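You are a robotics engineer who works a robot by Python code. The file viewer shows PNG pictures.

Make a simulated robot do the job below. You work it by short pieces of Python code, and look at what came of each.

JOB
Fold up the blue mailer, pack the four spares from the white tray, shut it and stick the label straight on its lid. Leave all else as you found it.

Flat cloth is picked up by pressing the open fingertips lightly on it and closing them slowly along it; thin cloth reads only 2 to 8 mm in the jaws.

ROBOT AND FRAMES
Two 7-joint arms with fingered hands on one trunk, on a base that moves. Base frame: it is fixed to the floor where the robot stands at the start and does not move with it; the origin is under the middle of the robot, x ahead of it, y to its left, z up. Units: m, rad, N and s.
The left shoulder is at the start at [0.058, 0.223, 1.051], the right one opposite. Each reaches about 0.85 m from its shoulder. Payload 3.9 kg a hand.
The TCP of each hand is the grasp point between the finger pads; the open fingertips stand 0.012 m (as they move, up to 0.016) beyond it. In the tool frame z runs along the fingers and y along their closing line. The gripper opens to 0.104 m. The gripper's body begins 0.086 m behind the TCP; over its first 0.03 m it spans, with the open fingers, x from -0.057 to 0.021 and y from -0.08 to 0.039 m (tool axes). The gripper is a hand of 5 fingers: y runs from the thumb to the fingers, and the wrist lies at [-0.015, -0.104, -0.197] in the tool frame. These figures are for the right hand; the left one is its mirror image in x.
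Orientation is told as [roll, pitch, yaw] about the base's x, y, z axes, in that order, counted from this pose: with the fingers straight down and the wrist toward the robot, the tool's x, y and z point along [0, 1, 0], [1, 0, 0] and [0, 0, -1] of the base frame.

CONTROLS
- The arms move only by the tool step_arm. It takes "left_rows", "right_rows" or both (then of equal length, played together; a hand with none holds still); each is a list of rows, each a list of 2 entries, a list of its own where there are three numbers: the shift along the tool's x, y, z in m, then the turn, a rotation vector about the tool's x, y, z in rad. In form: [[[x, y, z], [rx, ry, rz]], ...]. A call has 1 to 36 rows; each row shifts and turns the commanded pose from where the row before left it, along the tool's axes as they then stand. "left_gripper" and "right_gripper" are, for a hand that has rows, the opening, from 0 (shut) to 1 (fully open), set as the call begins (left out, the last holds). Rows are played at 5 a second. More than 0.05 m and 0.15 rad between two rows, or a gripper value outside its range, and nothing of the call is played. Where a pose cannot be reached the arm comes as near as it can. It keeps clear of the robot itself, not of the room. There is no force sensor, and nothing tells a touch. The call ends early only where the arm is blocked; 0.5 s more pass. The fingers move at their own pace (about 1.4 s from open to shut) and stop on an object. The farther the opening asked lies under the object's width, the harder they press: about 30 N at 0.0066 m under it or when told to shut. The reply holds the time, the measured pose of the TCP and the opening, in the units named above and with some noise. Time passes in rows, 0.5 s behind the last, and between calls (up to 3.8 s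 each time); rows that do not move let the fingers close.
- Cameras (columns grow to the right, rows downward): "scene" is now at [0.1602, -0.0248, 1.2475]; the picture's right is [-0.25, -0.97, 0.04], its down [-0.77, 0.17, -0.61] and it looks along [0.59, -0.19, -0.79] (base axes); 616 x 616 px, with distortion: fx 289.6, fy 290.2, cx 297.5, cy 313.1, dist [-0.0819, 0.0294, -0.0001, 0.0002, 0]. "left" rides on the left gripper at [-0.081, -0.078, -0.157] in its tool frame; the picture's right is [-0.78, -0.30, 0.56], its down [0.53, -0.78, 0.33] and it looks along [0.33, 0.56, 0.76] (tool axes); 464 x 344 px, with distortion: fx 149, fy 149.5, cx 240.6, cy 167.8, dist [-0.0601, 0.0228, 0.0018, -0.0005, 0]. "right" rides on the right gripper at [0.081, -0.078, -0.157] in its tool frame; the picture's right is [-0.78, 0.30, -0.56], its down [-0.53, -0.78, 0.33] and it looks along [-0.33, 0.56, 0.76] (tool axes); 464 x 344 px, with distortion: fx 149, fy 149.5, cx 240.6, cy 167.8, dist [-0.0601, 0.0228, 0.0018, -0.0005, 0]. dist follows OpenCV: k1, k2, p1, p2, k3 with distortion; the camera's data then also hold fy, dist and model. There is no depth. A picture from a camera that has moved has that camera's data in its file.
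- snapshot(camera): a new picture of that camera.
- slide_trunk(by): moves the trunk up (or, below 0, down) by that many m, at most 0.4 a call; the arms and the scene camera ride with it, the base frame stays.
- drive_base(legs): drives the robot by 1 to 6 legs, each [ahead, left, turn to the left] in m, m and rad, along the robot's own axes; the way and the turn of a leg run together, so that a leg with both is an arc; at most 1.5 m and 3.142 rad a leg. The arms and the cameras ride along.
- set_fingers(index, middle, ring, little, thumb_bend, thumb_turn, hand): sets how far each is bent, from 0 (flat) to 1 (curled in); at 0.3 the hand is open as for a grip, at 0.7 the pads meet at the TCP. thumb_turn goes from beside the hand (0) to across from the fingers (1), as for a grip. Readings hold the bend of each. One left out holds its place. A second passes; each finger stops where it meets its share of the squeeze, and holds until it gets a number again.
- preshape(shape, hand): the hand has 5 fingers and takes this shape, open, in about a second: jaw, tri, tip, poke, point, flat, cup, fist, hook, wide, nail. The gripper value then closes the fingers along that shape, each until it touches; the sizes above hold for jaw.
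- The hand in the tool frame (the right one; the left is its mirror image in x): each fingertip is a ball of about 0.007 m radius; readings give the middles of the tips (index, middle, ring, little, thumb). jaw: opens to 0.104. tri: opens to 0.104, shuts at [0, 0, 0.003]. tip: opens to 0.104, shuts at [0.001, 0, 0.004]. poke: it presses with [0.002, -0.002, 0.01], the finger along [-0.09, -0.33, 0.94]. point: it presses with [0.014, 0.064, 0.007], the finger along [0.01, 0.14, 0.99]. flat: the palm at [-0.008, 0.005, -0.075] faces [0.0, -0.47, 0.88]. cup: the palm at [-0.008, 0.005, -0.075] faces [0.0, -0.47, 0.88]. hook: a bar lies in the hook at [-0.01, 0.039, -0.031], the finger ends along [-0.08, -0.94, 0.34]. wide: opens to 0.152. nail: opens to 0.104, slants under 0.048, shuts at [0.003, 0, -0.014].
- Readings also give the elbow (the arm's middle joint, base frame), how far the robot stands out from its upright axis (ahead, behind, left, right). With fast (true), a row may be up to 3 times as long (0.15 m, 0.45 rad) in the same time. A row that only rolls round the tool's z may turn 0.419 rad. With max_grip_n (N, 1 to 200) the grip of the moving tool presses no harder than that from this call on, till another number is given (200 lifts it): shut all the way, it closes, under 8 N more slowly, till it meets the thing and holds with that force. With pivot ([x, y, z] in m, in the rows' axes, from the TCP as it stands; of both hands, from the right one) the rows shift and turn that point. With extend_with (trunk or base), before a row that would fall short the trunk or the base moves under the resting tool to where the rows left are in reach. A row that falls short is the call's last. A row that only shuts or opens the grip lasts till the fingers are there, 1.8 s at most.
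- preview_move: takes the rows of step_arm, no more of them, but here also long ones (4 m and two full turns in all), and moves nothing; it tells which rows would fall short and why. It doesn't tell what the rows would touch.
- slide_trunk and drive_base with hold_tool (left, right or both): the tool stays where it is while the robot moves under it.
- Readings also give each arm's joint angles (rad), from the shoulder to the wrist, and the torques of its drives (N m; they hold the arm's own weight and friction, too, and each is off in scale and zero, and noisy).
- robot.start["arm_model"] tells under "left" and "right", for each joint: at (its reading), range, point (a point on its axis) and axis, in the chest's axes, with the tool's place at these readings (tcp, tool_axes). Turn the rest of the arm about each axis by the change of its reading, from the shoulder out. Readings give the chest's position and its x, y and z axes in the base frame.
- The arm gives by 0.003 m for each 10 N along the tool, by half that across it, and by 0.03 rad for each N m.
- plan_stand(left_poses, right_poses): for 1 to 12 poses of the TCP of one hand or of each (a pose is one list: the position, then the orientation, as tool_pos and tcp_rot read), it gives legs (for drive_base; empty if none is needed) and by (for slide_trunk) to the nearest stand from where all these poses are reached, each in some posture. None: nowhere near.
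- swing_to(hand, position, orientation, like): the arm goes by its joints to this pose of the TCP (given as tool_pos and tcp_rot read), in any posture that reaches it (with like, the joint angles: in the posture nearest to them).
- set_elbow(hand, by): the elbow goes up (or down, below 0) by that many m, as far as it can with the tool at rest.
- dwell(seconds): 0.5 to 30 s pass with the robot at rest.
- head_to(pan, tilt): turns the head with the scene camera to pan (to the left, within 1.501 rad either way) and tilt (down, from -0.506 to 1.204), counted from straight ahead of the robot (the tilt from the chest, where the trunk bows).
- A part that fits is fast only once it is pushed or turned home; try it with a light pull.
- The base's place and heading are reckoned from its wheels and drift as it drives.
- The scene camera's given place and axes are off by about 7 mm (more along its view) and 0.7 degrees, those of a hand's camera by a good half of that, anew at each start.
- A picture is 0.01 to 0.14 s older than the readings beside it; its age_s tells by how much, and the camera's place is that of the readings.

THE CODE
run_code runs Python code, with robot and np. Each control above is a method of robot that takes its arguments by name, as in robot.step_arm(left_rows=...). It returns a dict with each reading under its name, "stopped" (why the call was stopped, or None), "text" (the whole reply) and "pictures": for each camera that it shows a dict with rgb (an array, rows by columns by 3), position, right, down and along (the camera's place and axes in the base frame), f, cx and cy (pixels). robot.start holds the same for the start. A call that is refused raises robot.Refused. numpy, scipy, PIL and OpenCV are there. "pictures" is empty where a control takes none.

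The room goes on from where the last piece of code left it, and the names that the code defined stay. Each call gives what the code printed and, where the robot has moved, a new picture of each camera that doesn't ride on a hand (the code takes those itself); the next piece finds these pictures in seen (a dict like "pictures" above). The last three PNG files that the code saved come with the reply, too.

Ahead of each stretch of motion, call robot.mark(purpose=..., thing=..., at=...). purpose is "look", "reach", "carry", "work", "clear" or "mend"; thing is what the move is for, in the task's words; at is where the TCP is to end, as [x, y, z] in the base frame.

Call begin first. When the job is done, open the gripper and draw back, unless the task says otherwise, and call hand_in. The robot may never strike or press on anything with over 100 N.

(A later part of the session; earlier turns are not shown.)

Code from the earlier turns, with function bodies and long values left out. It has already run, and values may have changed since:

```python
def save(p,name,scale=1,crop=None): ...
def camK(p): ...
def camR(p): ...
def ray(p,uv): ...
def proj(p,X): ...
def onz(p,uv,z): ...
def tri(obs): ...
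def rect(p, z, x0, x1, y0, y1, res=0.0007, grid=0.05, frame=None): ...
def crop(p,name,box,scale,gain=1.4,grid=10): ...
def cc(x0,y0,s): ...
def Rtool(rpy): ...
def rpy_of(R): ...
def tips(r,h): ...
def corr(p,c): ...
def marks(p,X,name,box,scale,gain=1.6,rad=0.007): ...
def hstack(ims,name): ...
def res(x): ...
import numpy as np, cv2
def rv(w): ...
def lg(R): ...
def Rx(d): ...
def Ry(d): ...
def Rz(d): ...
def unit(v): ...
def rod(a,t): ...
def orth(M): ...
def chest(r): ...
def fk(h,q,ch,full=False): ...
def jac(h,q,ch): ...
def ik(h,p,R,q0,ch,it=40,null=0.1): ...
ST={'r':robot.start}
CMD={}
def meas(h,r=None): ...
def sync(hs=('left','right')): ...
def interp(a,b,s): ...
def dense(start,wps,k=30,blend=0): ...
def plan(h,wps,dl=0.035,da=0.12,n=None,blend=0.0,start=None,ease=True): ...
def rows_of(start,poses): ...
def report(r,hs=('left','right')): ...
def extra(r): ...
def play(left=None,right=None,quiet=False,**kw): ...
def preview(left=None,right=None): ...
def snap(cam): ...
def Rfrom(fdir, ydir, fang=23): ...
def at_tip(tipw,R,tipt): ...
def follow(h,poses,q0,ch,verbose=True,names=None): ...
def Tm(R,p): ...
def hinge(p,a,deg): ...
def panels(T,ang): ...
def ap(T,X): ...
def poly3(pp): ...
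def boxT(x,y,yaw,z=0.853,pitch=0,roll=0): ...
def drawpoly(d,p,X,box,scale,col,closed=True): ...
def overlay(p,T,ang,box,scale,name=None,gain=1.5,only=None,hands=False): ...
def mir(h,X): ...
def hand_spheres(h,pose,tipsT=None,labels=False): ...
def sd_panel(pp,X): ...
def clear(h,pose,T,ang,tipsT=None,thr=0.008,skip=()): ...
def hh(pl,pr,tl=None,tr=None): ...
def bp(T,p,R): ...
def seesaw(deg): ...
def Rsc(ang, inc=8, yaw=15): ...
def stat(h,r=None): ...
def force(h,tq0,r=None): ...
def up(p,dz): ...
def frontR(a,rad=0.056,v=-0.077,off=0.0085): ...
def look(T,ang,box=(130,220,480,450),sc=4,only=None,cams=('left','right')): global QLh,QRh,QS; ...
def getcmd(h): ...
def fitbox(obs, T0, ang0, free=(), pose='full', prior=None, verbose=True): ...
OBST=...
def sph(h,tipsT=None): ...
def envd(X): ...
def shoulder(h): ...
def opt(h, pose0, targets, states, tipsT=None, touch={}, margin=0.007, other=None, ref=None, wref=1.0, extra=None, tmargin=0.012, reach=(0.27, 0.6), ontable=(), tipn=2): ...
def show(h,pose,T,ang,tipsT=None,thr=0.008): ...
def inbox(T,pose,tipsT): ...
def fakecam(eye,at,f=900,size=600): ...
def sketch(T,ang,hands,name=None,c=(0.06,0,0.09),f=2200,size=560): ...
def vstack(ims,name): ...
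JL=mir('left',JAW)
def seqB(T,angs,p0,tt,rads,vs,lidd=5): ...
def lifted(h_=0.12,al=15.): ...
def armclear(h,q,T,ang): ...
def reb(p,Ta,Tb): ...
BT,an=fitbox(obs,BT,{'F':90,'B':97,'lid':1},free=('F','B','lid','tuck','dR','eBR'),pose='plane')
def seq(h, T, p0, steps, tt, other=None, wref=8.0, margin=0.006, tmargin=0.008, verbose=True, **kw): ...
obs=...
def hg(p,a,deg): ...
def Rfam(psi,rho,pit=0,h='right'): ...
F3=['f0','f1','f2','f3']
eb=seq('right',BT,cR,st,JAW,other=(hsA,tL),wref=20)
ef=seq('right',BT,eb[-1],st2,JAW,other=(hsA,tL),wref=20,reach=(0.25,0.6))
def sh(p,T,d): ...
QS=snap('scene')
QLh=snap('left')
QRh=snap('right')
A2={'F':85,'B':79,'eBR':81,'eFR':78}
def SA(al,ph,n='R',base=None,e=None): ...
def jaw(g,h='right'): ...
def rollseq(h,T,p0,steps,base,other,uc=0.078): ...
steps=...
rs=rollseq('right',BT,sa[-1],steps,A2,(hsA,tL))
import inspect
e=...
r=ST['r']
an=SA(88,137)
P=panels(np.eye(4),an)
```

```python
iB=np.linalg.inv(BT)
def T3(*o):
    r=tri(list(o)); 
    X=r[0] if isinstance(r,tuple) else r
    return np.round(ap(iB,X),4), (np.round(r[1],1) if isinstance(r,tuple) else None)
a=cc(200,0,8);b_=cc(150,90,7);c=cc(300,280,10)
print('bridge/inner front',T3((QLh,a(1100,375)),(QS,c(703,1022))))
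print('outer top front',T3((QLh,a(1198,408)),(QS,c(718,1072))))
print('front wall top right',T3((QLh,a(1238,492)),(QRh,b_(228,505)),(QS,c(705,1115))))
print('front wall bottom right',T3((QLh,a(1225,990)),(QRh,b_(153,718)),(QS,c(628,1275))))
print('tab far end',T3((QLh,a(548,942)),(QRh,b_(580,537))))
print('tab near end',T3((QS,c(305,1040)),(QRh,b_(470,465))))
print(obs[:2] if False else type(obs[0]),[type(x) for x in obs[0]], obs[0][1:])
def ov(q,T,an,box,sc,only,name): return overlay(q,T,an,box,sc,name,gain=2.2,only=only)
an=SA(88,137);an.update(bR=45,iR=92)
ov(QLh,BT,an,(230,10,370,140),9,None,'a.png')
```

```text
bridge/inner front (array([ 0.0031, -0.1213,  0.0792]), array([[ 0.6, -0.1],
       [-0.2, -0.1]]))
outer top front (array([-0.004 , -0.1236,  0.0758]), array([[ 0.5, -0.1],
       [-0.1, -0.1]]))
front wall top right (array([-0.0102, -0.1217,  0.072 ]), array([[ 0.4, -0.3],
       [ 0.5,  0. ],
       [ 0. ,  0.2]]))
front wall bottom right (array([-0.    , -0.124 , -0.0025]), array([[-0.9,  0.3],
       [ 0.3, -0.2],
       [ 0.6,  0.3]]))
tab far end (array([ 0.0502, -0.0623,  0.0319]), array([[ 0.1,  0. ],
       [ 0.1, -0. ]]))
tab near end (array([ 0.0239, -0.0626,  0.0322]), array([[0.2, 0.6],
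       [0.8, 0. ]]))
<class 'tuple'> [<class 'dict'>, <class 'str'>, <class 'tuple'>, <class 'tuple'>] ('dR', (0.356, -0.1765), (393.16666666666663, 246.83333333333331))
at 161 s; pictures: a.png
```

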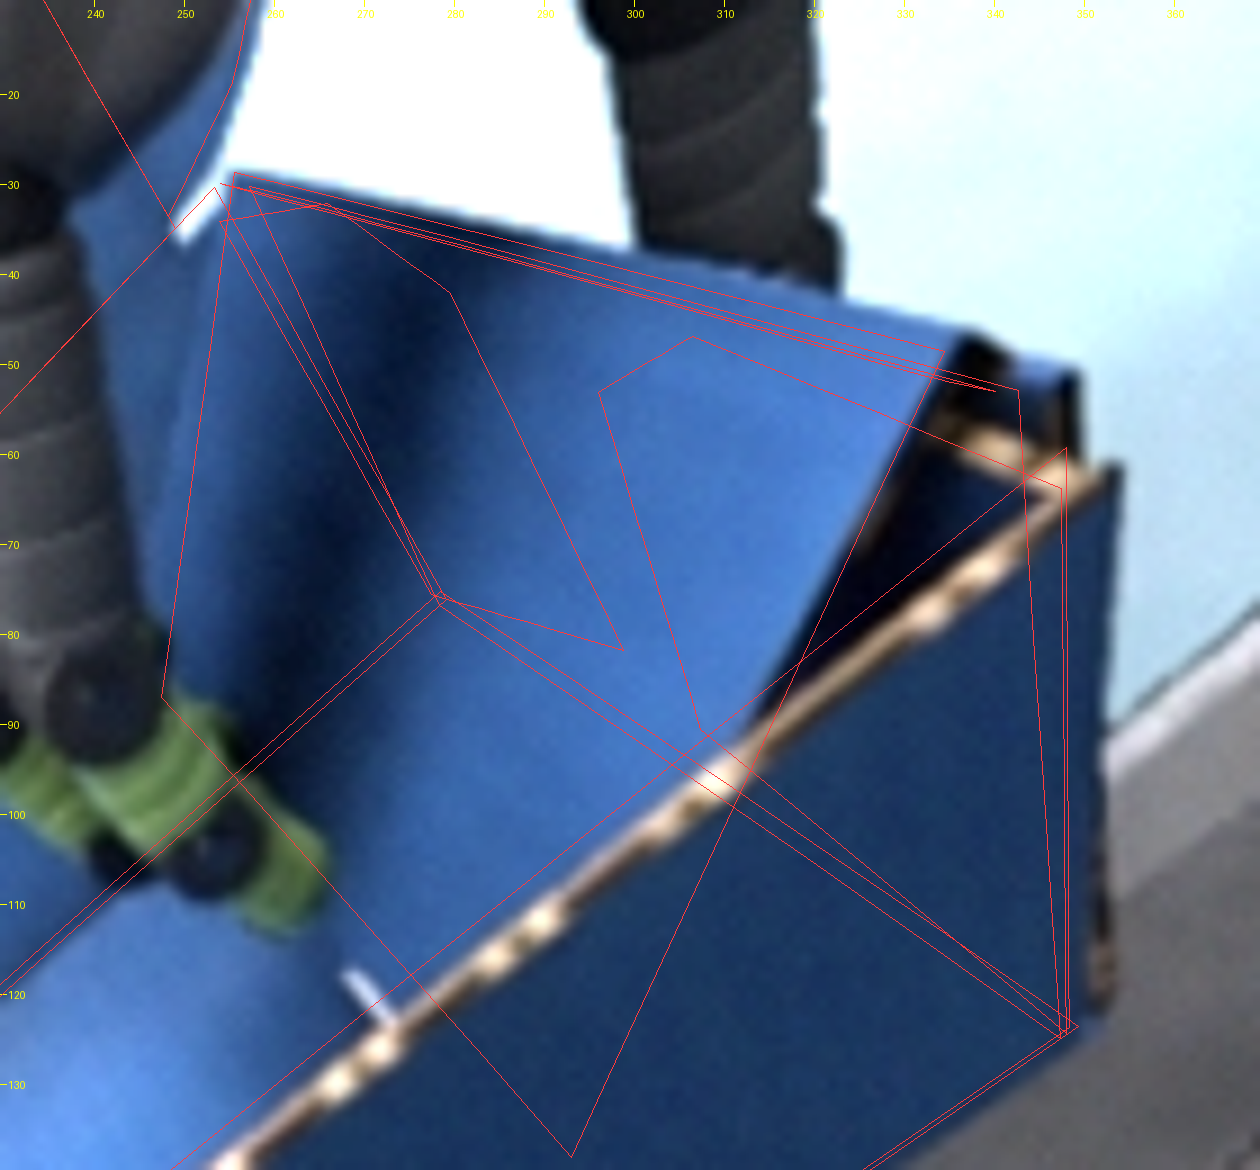

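```python
def avg(cam,n=6):
    ps=[snap(cam) for _ in range(n)];p=dict(ps[-1]);p['rgb']=np.mean([q['rgb'].astype(float) for q in ps],0).round().astype(np.uint8);return p
AL=avg('left',4);AS=avg('scene',4);AR=avg('right',3)
from PIL import Image
def zoom(p,box,sc,name=None,gam=0.6,gain=1.3):
    x0,y0,x1,y1=box;im=p['rgb'][y0:y1,x0:x1].astype(float)/255
    im=np.clip(gain*im**gam,0,1)
    q=dict(p);full=np.clip(gain*(p['rgb']/255.)**gam,0,1);q['rgb']=(full*255).astype(np.uint8)
    return crop(q,name,box,sc,gain=1.0)
zoom(AL,(310,30,370,90),18,'a.png')
zoom(AS,(345,365,385,415),22,'b.png')
zoom(AR,(160,145,220,205),18,'c.png')
print([(np.round(ap(iB,p[0]),3),np.degrees(rpy_of(BT[:3,:3].T@p[1])).round()) for p in eb])
print([(np.round(ap(iB,p[0]),3),np.degrees(rpy_of(BT[:3,:3].T@p[1])).round()) for p in ef])
```

```text
[(array([ 0.157, -0.225,  0.035]), array([42.,  0., 58.])), (array([ 0.144, -0.227,  0.034]), array([42.,  0., 58.])), (array([ 0.126, -0.227,  0.035]), array([42.,  0., 58.])), (array([ 0.109, -0.22 ,  0.037]), array([42.,  0., 58.])), (array([ 0.095, -0.208,  0.038]), array([42.,  0., 58.])), (array([ 0.087, -0.191,  0.038]), array([42.,  0., 58.])), (array([ 0.084, -0.173,  0.038]), array([42.,  0., 58.])), (array([ 0.084, -0.151,  0.04 ]), array([42.,  1., 53.]))]
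[(array([-0.086, -0.214,  0.041]), array([12.,  0., 54.])), (array([-0.067, -0.214,  0.043]), array([13.,  2., 55.])), (array([-0.04 , -0.21 ,  0.037]), array([ 6., -0., 52.])), (array([-0.012, -0.201,  0.039]), array([ 3.,  0., 56.])), (array([ 0.019, -0.196,  0.038]), array([ 0.,  0., 70.])), (array([ 0.042, -0.18 ,  0.046]), array([-9.,  1., 83.])), (array([ 0.049, -0.16 ,  0.038]), array([ 0.,  0., 86.]))]
at 164 s; pictures: a.png, b.png, c.png
```

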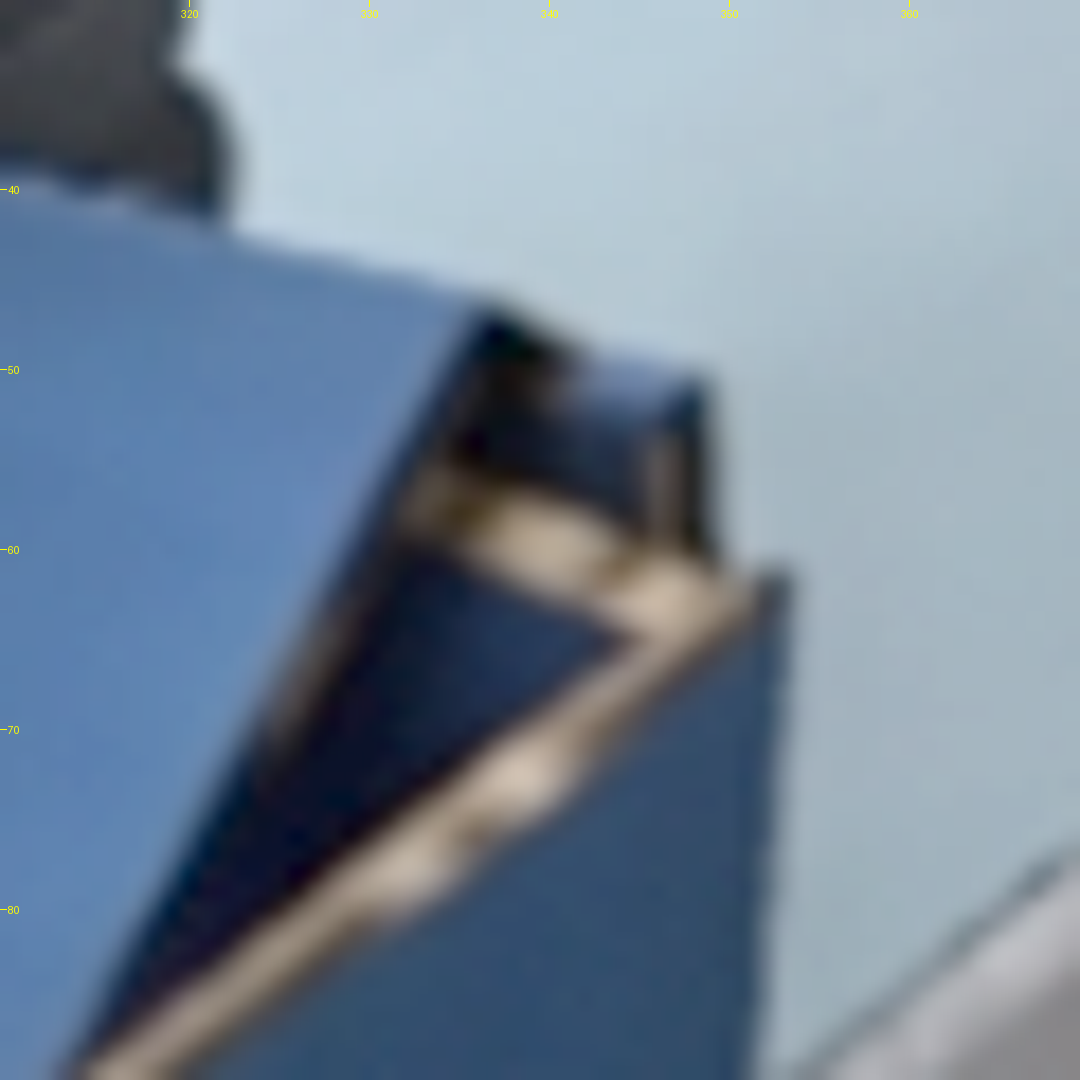

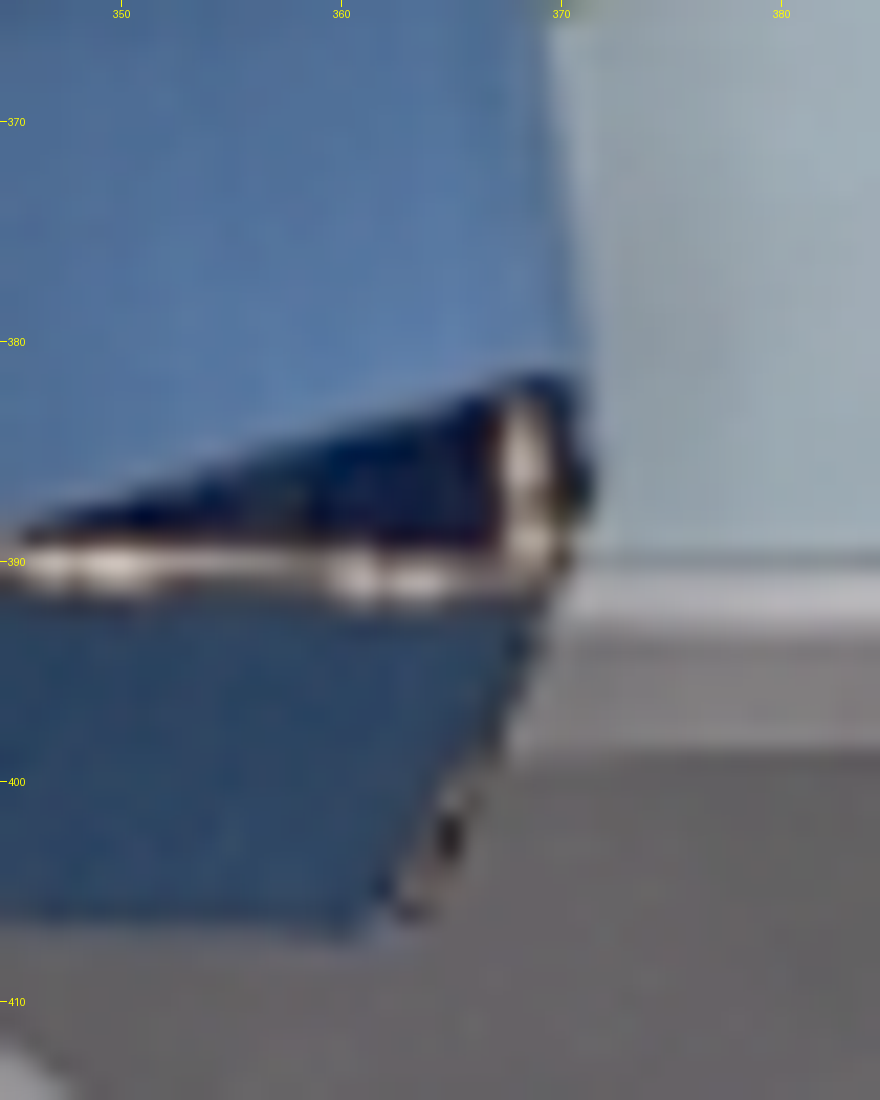

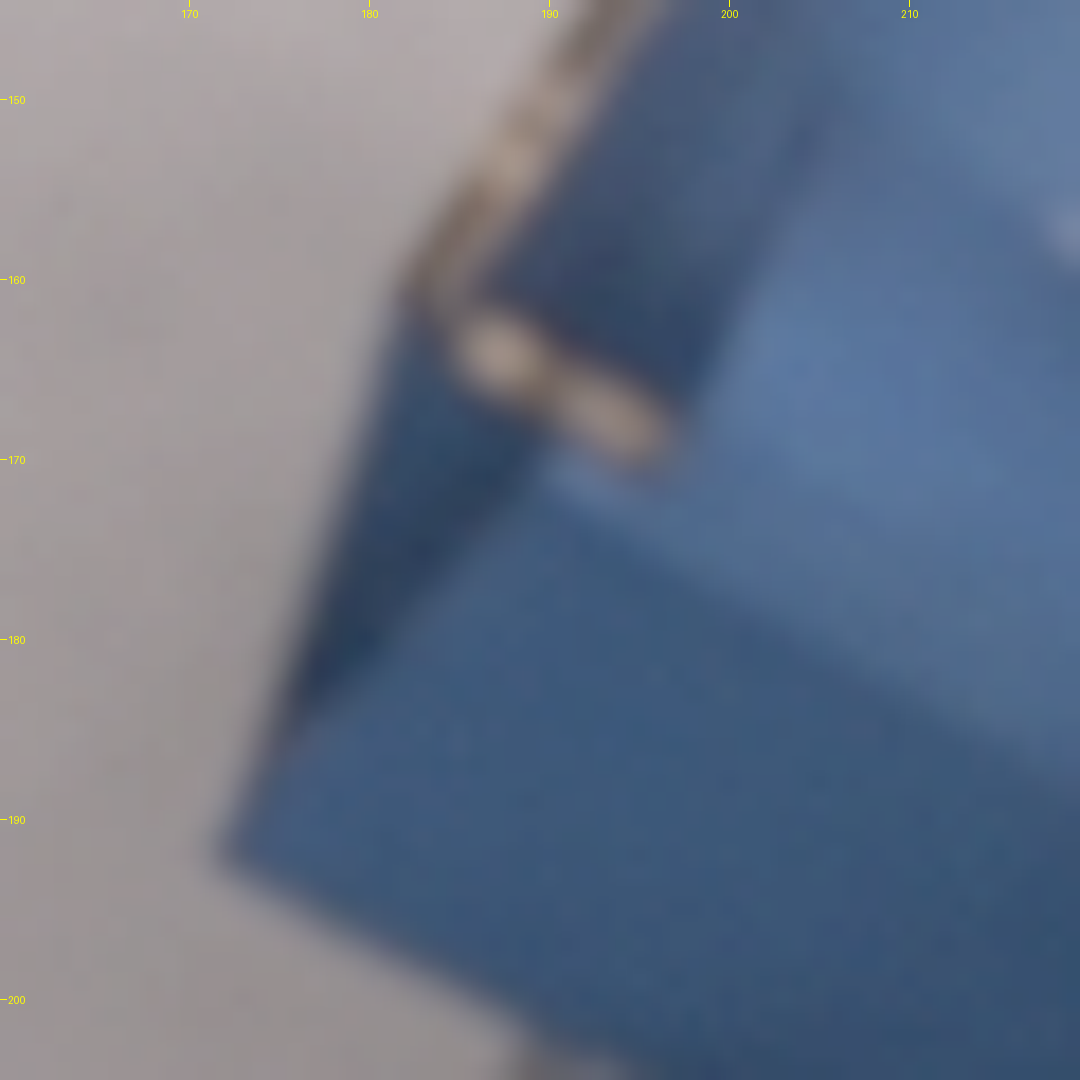

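```python
print(JL, jaw(1,'left'))
ttL=jaw(1,'left')
base=SA(89,110)
def LB(B,l):
    d=dict(base);d.update(B=B,lid=l);return d
oth=hand_spheres('right',rs[2],jaw(0.64,'right'))
for ref in (Rfam(58,42,0,'left'),Rfam(70,45,25,'left'),Rfam(60,50,40,'left')):
    print('ref',np.degrees(rpy_of(ref)).round())
    st=[(LB(79,0),'dL',(0.236+0.11,0.14,-0.022),0,{},ref),
        (LB(79,0),'dL',(0.236+0.11,0.14,-0.010),0,{'dL':F3}),
        (LB(85,4),'dL',(0.236+0.11,0.14,-0.010),0,{'dL':F3}),
        (LB(90,9),'dL',(0.236+0.11,0.14,-0.010),0,{'dL':F3})]
    o=seq('left',BT,(CMD['left'][0],BT[:3,:3]@ref),st,ttL,wref=8)
    print([np.round(ap(iB,p[0]),3) for p in o])
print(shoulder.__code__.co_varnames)
```

```text
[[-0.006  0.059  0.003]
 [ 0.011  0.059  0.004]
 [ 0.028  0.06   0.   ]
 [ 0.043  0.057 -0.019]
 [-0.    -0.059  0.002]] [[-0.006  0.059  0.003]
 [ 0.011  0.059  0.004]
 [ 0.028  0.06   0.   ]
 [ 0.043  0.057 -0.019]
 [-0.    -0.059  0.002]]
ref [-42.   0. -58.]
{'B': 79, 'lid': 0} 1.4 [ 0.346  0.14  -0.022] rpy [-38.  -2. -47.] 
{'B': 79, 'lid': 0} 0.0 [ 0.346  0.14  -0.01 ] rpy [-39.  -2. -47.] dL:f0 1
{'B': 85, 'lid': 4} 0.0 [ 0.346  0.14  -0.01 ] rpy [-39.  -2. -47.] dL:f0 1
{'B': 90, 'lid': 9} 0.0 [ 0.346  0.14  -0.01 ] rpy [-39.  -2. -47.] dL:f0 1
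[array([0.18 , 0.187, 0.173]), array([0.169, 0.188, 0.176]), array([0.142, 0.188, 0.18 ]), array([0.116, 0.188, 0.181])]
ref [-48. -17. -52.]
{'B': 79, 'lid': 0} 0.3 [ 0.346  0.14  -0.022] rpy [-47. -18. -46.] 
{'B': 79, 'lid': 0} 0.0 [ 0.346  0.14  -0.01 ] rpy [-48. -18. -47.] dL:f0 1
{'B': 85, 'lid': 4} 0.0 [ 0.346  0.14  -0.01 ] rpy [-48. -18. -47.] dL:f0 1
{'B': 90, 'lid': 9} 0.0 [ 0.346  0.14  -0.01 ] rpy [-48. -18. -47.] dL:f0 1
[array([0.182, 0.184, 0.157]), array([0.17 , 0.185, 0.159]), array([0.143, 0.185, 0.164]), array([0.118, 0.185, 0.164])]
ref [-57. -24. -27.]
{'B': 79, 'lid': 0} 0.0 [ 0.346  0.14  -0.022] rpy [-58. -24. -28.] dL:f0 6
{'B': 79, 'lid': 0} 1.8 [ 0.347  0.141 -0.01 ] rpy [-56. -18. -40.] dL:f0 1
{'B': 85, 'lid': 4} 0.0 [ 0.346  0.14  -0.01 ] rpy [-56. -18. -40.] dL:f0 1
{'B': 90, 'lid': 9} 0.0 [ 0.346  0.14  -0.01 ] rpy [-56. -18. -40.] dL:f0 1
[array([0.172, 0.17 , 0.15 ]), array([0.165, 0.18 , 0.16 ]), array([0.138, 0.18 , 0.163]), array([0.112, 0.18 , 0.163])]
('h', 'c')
at 164 s; pictures: none, as the robot has not moved
```

```python
ref=Rfam(55,48,8,'left')
st=[(LB(79,0),'dL',(0.236+0.105,0.142,-0.024),0,{},ref),
    (LB(79,0),'dL',(0.236+0.105,0.142,-0.010),0,{'dL':F3}),
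    (LB(85,4),'dL',(0.236+0.105,0.142,-0.010),0,{'dL':F3}),
    (LB(90,8),'dL',(0.236+0.105,0.142,-0.010),0,{'dL':F3})]
lp=seq('left',BT,(CMD['left'][0],BT[:3,:3]@ref),st,ttL,wref=12)
w1=up(CMD['left'],0.105)
w1=(w1[0],w1[1])
w3=sh(lp[0],BT,[-0.004,0.06,0.0])
w2=(ap(BT,[0.06,0.19,0.165]),interp(w1,w3,0.6)[1])
pl=plan('left',[w1,w2,w3,lp[0]],dl=0.04,da=0.12,blend=0.03)
print(len(pl))
an0=LB(79,0)
for p in pl: print(np.round(ap(iB,p[0]),3),show('left',p,BT,an0,ttL,thr=0.012),round(float(np.min(envd(hand_spheres('left',p,ttL)[0])-hand_spheres('left',p,ttL)[1])),3))
print(robot.preview_move(left_rows=rows_of(CMD['left'],pl+lp[1:]))['text'] if False else '')
preview(left=pl+plan('left',lp[1:],start=lp[0]));
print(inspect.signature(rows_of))
```

```text
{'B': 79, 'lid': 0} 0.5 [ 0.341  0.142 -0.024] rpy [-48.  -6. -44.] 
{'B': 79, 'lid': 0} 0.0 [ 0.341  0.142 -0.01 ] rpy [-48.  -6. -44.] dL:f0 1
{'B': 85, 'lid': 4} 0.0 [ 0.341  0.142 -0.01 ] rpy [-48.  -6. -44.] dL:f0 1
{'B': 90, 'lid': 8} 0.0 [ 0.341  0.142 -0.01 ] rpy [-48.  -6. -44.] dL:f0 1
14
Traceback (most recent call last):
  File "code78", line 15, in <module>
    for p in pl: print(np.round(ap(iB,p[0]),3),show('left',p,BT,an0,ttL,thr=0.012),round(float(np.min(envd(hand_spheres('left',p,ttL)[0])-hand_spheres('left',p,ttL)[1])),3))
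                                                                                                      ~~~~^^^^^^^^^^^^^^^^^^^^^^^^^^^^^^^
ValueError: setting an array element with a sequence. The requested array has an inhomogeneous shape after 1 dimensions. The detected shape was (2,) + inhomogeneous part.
at 164 s; pictures: none, as the robot has not moved
```

```python
hsx=hand_spheres('left',pl[0],ttL);print(type(hsx),[np.shape(x) for x in hsx])
e=envd(hsx[0]);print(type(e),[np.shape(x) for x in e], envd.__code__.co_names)
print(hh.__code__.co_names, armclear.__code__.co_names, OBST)
for p in pl: print(np.round(ap(iB,p[0]),3),show('left',p,BT,an0,ttL,thr=0.012))
preview(left=pl+plan('left',lp[1:],start=lp[0]));
```

```text
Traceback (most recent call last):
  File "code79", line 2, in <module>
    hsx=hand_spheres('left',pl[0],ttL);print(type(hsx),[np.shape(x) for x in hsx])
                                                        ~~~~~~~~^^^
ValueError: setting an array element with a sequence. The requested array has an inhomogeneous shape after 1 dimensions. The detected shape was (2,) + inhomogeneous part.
at 164 s; pictures: none, as the robot has not moved
```

```python
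hsx=hand_spheres('left',pl[0],ttL);print(type(hsx),len(hsx),hsx[0])
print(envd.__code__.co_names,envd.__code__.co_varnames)
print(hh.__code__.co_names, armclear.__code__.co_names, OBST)
for p in pl: print(np.round(ap(iB,p[0]),3),show('left',p,BT,an0,ttL,thr=0.012))
preview(left=pl+plan('left',lp[1:],start=lp[0]));
```

```text
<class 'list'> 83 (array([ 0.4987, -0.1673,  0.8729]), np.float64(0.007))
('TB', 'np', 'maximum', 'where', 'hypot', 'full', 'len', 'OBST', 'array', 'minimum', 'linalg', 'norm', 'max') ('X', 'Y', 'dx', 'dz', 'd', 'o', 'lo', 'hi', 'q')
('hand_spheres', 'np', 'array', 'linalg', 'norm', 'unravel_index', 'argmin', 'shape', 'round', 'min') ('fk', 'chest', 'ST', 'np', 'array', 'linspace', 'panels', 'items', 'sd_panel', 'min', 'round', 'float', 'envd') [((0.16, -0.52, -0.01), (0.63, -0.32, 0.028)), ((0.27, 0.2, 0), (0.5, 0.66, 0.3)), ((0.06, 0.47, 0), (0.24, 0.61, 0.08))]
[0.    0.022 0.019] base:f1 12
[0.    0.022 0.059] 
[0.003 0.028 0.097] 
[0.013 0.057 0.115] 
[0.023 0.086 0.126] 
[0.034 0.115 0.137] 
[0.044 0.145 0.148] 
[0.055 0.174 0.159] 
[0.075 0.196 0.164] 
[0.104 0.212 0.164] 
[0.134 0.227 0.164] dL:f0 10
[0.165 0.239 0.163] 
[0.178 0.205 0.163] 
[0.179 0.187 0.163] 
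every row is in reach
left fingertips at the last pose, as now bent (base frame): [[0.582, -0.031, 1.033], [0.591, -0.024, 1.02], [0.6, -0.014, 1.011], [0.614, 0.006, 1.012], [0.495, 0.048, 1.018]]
at 166 s; pictures: scene
```

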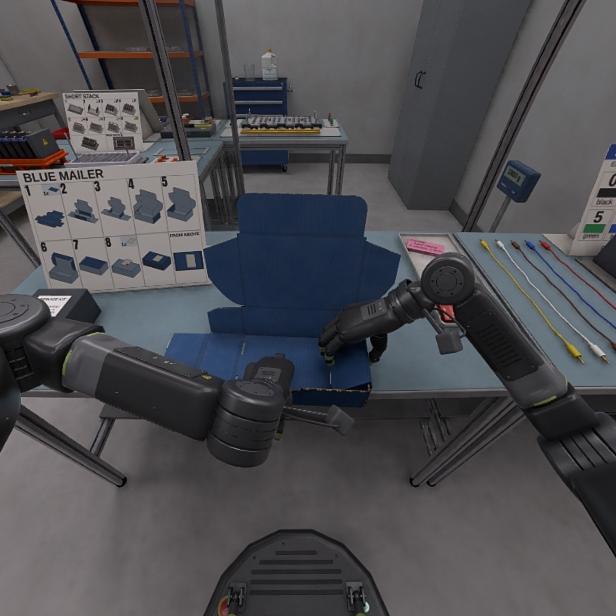

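```python
def envc(h,p,tt=None):
    S=hand_spheres(h,p,tt);X=np.array([s[0] for s in S]);r=np.array([s[1] for s in S]);return float(np.min(envd(X)-r))
print([round(envc('left',p,ttL),3) for p in pl])
rx=rollseq('right',BT,rs[2],[(89,108,0.56,0.052,0.036,18),(89,125,0.47,0.053,0.033,10)],A2,None)
print([(np.round(ap(iB,p[0]),4)) for p in rx], np.round(ap(iB,CMD['right'][0]),4))
print(inbox(BT,rx[0],jaw(0.56)))
```

```text
[0.013, 0.053, 0.091, 0.107, 0.116, 0.125, 0.133, 0.142, 0.126, 0.093, 0.059, 0.025, 0.012, 0.012]
89 108 0.56 2.2 f [ 0.082 -0.055 -0.009] t [ 0.071 -0.044 -0.009] rpy [ -0. -23.  90.] eFR:t -0 sR:t 0 iR:f1 -0
89 125 0.47 1.3 f [ 0.082 -0.054 -0.009] t [ 0.071 -0.042 -0.009] rpy [ -0. -13.  90.] eFR:t -0 sR:t 0 iR:f1 -0
[array([ 0.071 , -0.0972,  0.0587]), array([ 0.071 , -0.0992,  0.05  ])] [ 0.071  -0.1043  0.0337]
[[ 0.065  -0.0626  0.0698]
 [ 0.082  -0.0624  0.0693]
 [ 0.0986 -0.0631  0.0734]
 [ 0.1136 -0.0689  0.0848]
 [ 0.071  -0.1298  0.0421]]
at 166 s; pictures: none, as the robot has not moved
```

```python
robot.mark(purpose='mend',thing='back wall of the blue mailer, to be drawn upright so the inner wall can roll over its ear',at=[float(x) for x in lp[3][0]])
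pr=plan('right',[rx[0]],n=3)
pl2=[CMD['left']]*2+pl
play(left=pl2,right=pr+[pr[-1]]*(len(pl2)-3),right_gripper=0.56)
stat('right');stat('left')
look(BT,LB(79,0),box=(130,180,480,450))
```

```text
left pos [0.6055 0.0166 1.0173] err mm [1.  1.2 0.7] rot err [ 0.    -0.002  0.002] w 0.0964 q [1.461, 0.651, -1.18, 0.887, 2.335, -1.457, -0.384]
right pos [ 0.5196 -0.2767  0.9117] err mm [ 0.3  0.  -0.3] rot err [-0.003 -0.003 -0.008] w 0.0567 q [0.663, 0.613, -0.421, 1.813, 1.656, -1.36, -0.829]
right err [ 0.3  0.  -0.3] tips z [0.9161 0.9152 0.919  0.9298 0.8887] bend [0.47, 0.48, 0.48, 0.5, 0.51, 1.0] tq [12.25, 4.3, 4.83, 3.74, 0.69, 0.56, 0.01]
left err [1.  1.2 0.7] tips z [1.0183 1.0061 0.9978 0.9977 1.0031] bend [0.31, 0.3, 0.3, 0.31, 0.35, 0.97] tq [16.33, 1.75, 6.33, 1.97, 1.05, 0.18, -0.03]
at 170 s; pictures: scene, a.png, b.png
```

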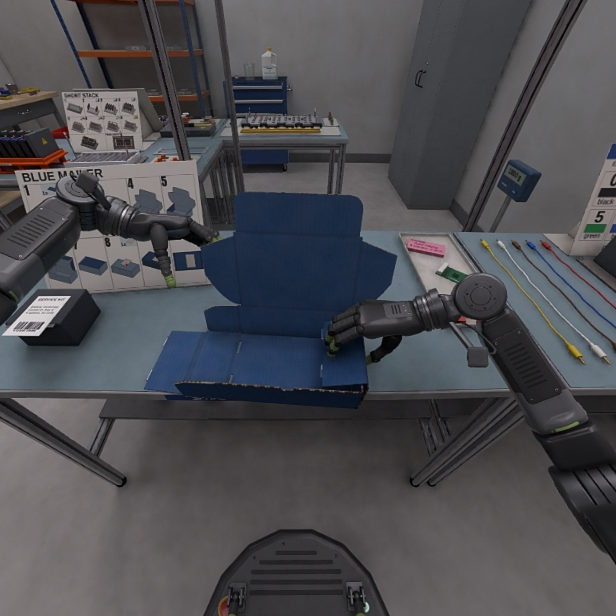

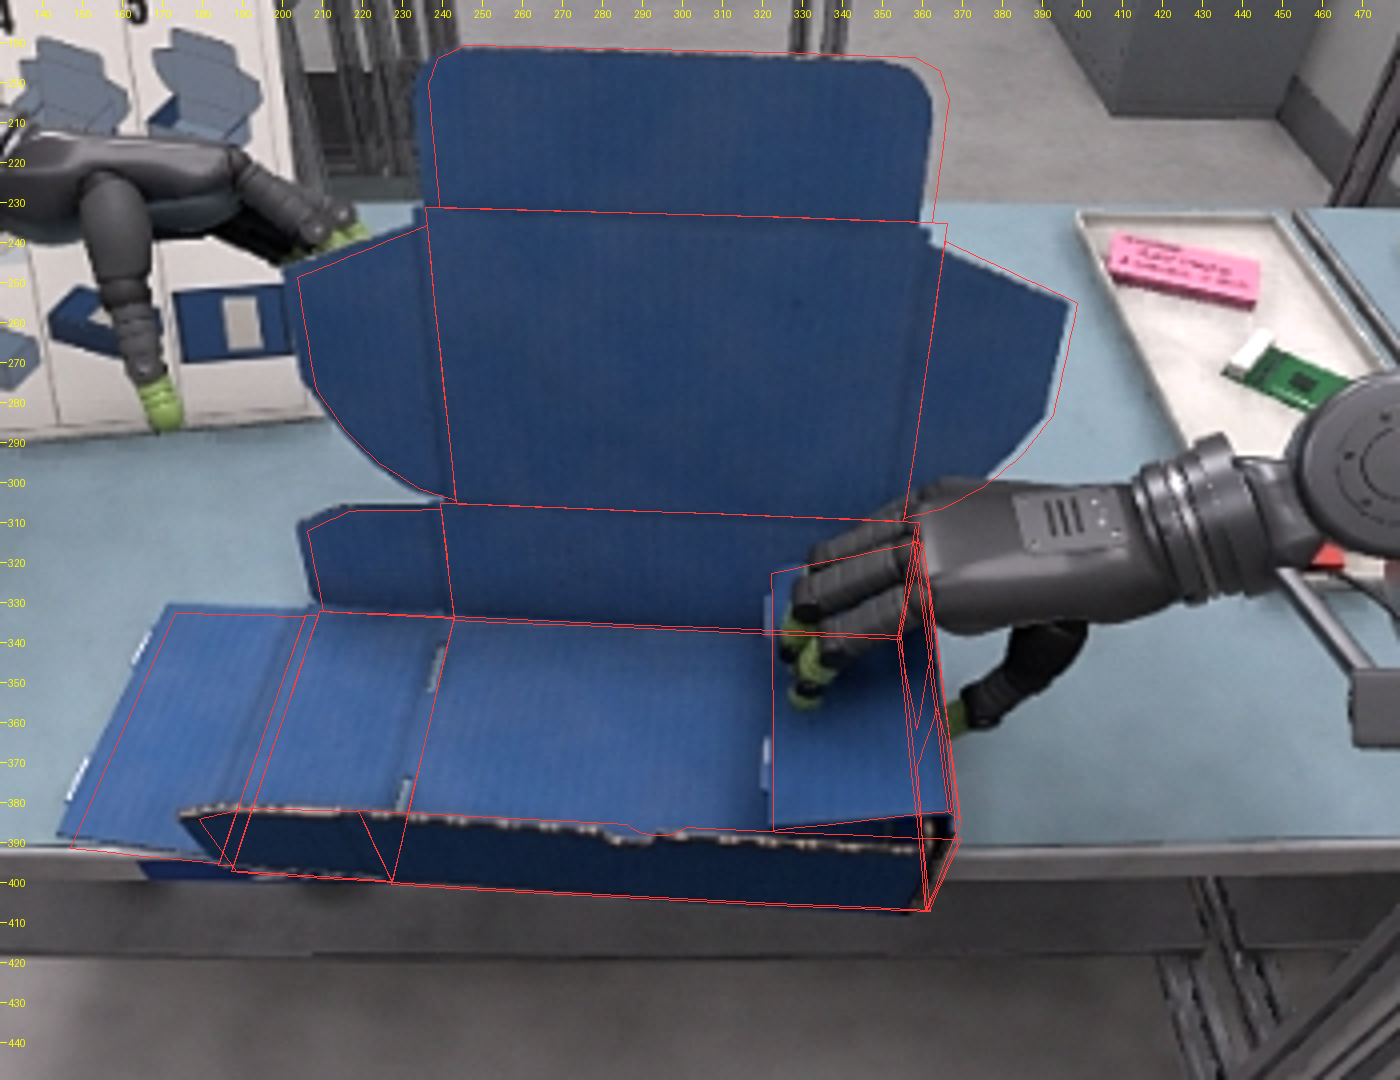

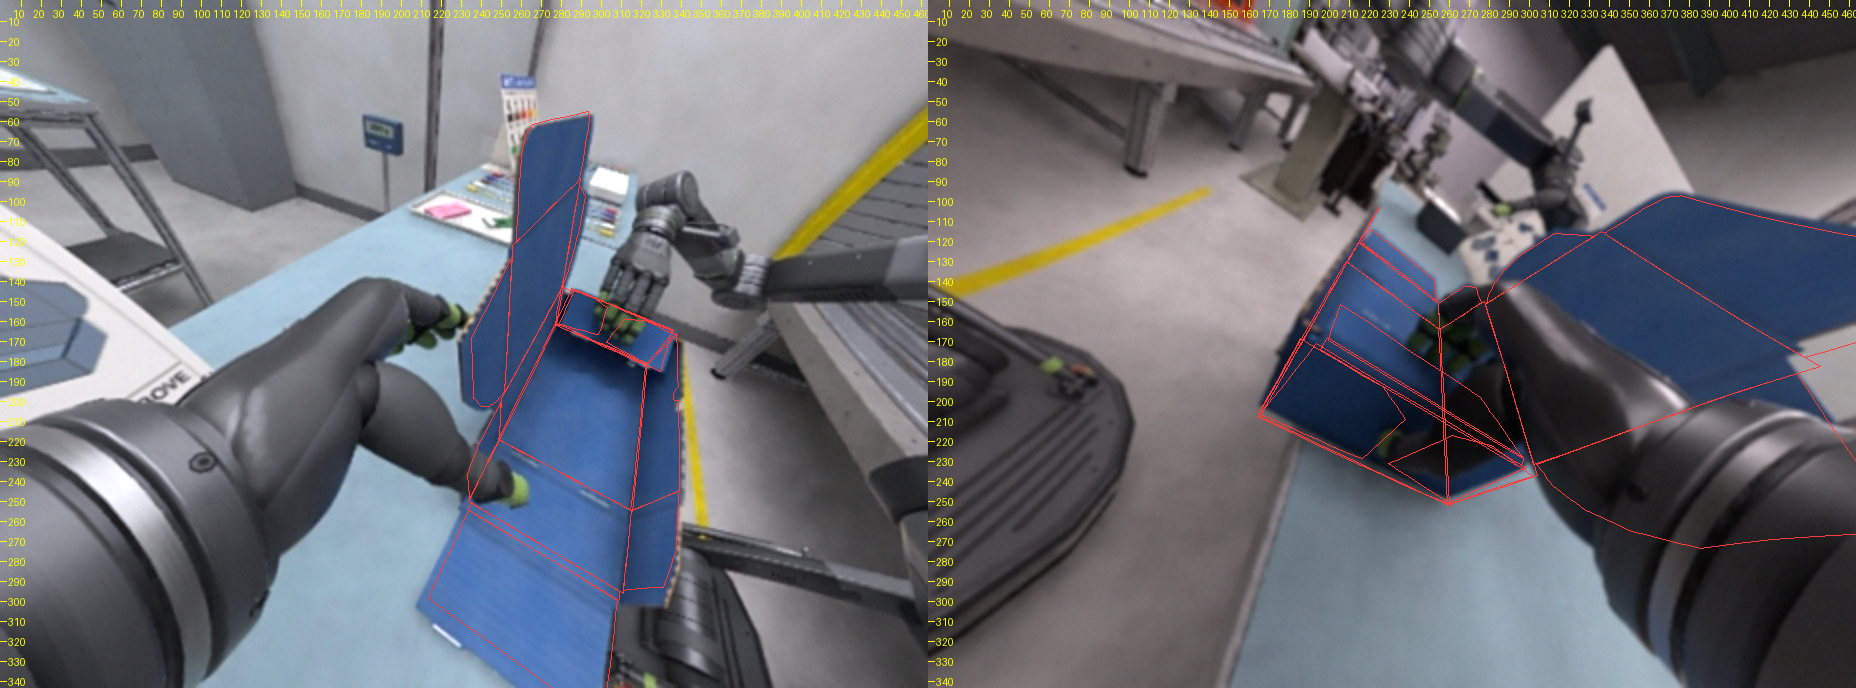

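```python
s_=cc(130,180,4);b=cc(0,0,2);b2=cc(-464,0,2)
obs=[(QS,'iL',(0.007,0.2775),s_(57,833)),(QS,'iL',(0.153,0.2775),s_(167,605)),(QS,'dL',(0.356,0.1765),s_(283,268)),(QS,'dR',(0.356,-0.1765),s_(1068,305)),
(QS,'F',(-0.0735,-0.1215),s_(928,848)),(QS,'lid',(0.39,0.1135),s_(415,207)),(QS,'lid',(0.39,-0.1135),s_(933,227)),(QLh,'iL',(0.153,0.2775),b(417,605)),(QS,'iR',(0.007,-0.2775),s_(762,830)),(QLh,'iR',(0.007,-0.2775),b(660,375))]
T1,a1=fitbox(obs,BT,LB(79,0),free=('B','F','sR','iR'),pose='plane')
overlay(QS,T1,a1,(130,180,480,450),4,'a.png');print(a1)
print(inbox(T1,meas('left'),np.array(ST['r']['left_fingertips'])))
print(inbox(T1,meas('right'),np.array(ST['r']['right_fingertips'])))
```

```text
pos [ 0.4406 -0.1745  0.8533] rpy [0.  0.  3.3] {'B': np.float64(79.2), 'F': np.float64(83.4), 'sR': np.float64(85.1), 'iR': np.float64(59.2)} res [-0.6  0.4  0.  -0.3  0.7  1.1 -0.8  0.6  1.7 -0.1 -0.8 -0.7  0.1 -0.3 -0.6 -0.3 -0.1  0.3  0.2 -0.2]
{'F': np.float64(83.36470570985117), 'B': np.float64(79.16614258496406), 'eBR': 89, 'eFR': 89, 'sR': np.float64(85.08555105379087), 'bR': 55.0, 'iR': np.float64(59.2356725052955), 'lid': 0}
[[0.2125 0.1385 0.172 ]
 [0.2219 0.1437 0.1598]
 [0.2337 0.153  0.1515]
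 [0.2477 0.1726 0.1514]
 [0.1311 0.2211 0.1568]]
[[ 0.0654 -0.0708  0.0698]
 [ 0.0829 -0.0721  0.0689]
 [ 0.1001 -0.0732  0.0727]
 [ 0.1148 -0.079   0.0835]
 [ 0.0741 -0.1365  0.0424]]
at 170 s; pictures: a.png
```

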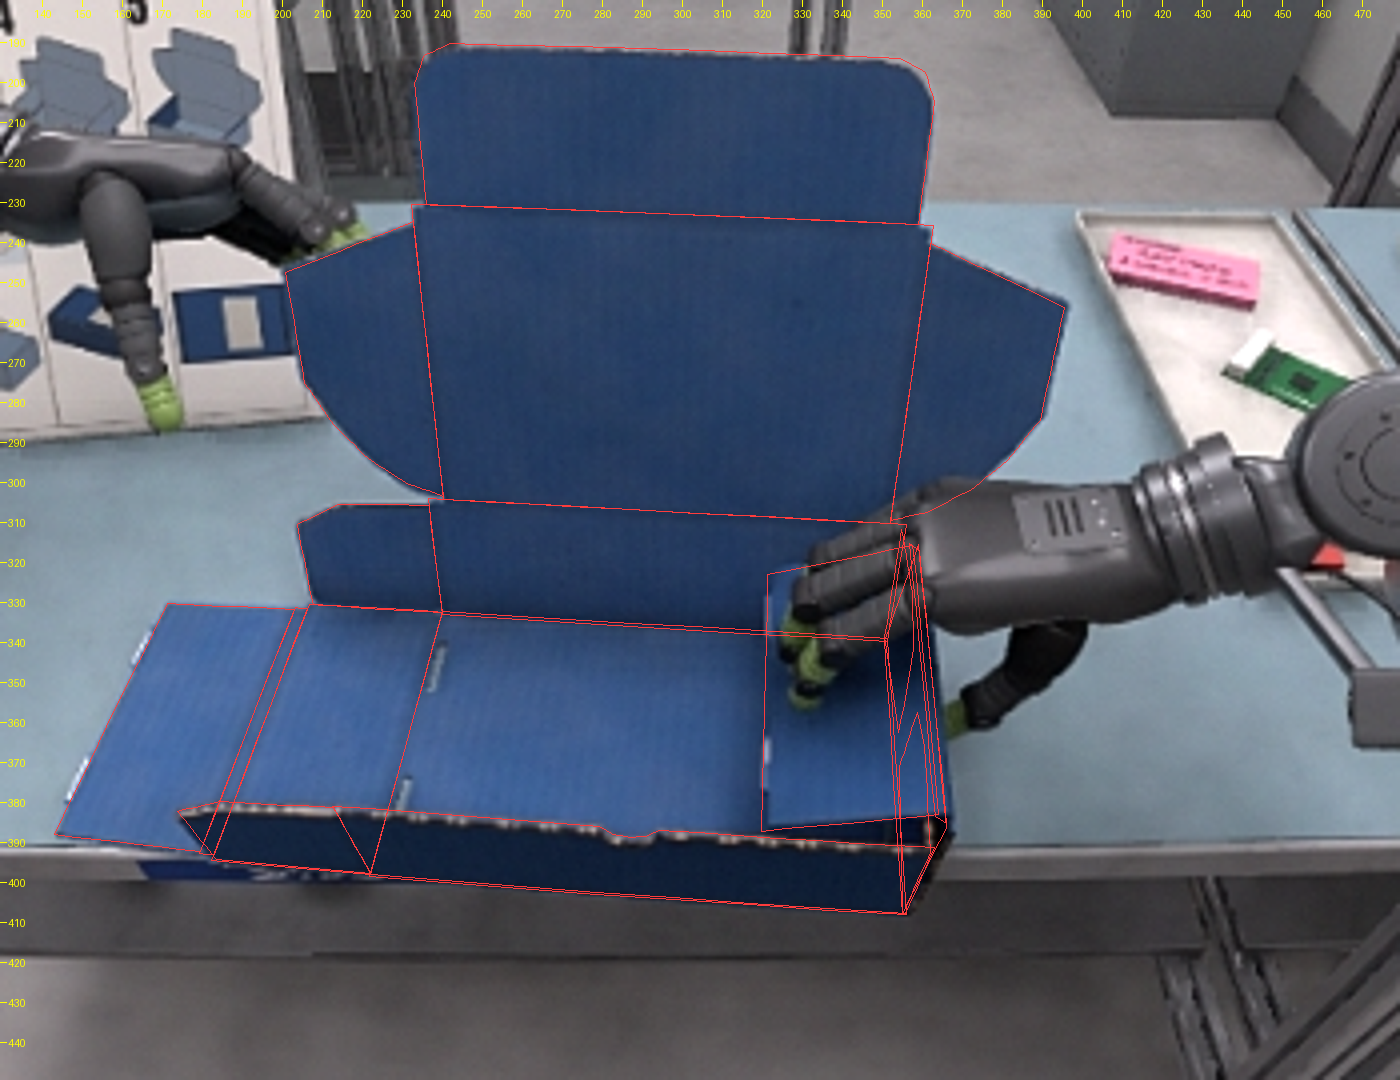

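```python
lp1=[reb(p,BT,T1) for p in lp]
BT=T1;iB=np.linalg.inv(BT)
play(left=plan('left',lp1[1:],dl=0.018))
stat('left');stat('right')
an=dict(a1);an.update(B=90,lid=8)
look(BT,an,box=(130,180,480,450))
```

```text
left pos [0.5453 0.0195 1.0241] err mm [-0.7  0.4 -0.4] rot err [-0.001 -0.002  0.003] w 0.0964 q [1.403, 0.859, -1.164, 1.244, 2.372, -1.368, -0.286]
left err [-0.7  0.4 -0.4] tips z [1.0251 1.0129 1.0046 1.0045 1.0099] bend [0.31, 0.3, 0.3, 0.31, 0.35, 0.97] tq [13.9, 2.71, 7.47, 1.91, 1.12, -0.02, -0.03]
right err [-1.1 -0.7 -2.6] tips z [0.9139 0.913  0.9167 0.9274 0.8863] bend [0.47, 0.48, 0.48, 0.5, 0.51, 1.0] tq [13.08, 3.47, 4.64, 3.92, 0.62, 0.58, 0.02]
at 174 s; pictures: scene, a.png, b.png
```

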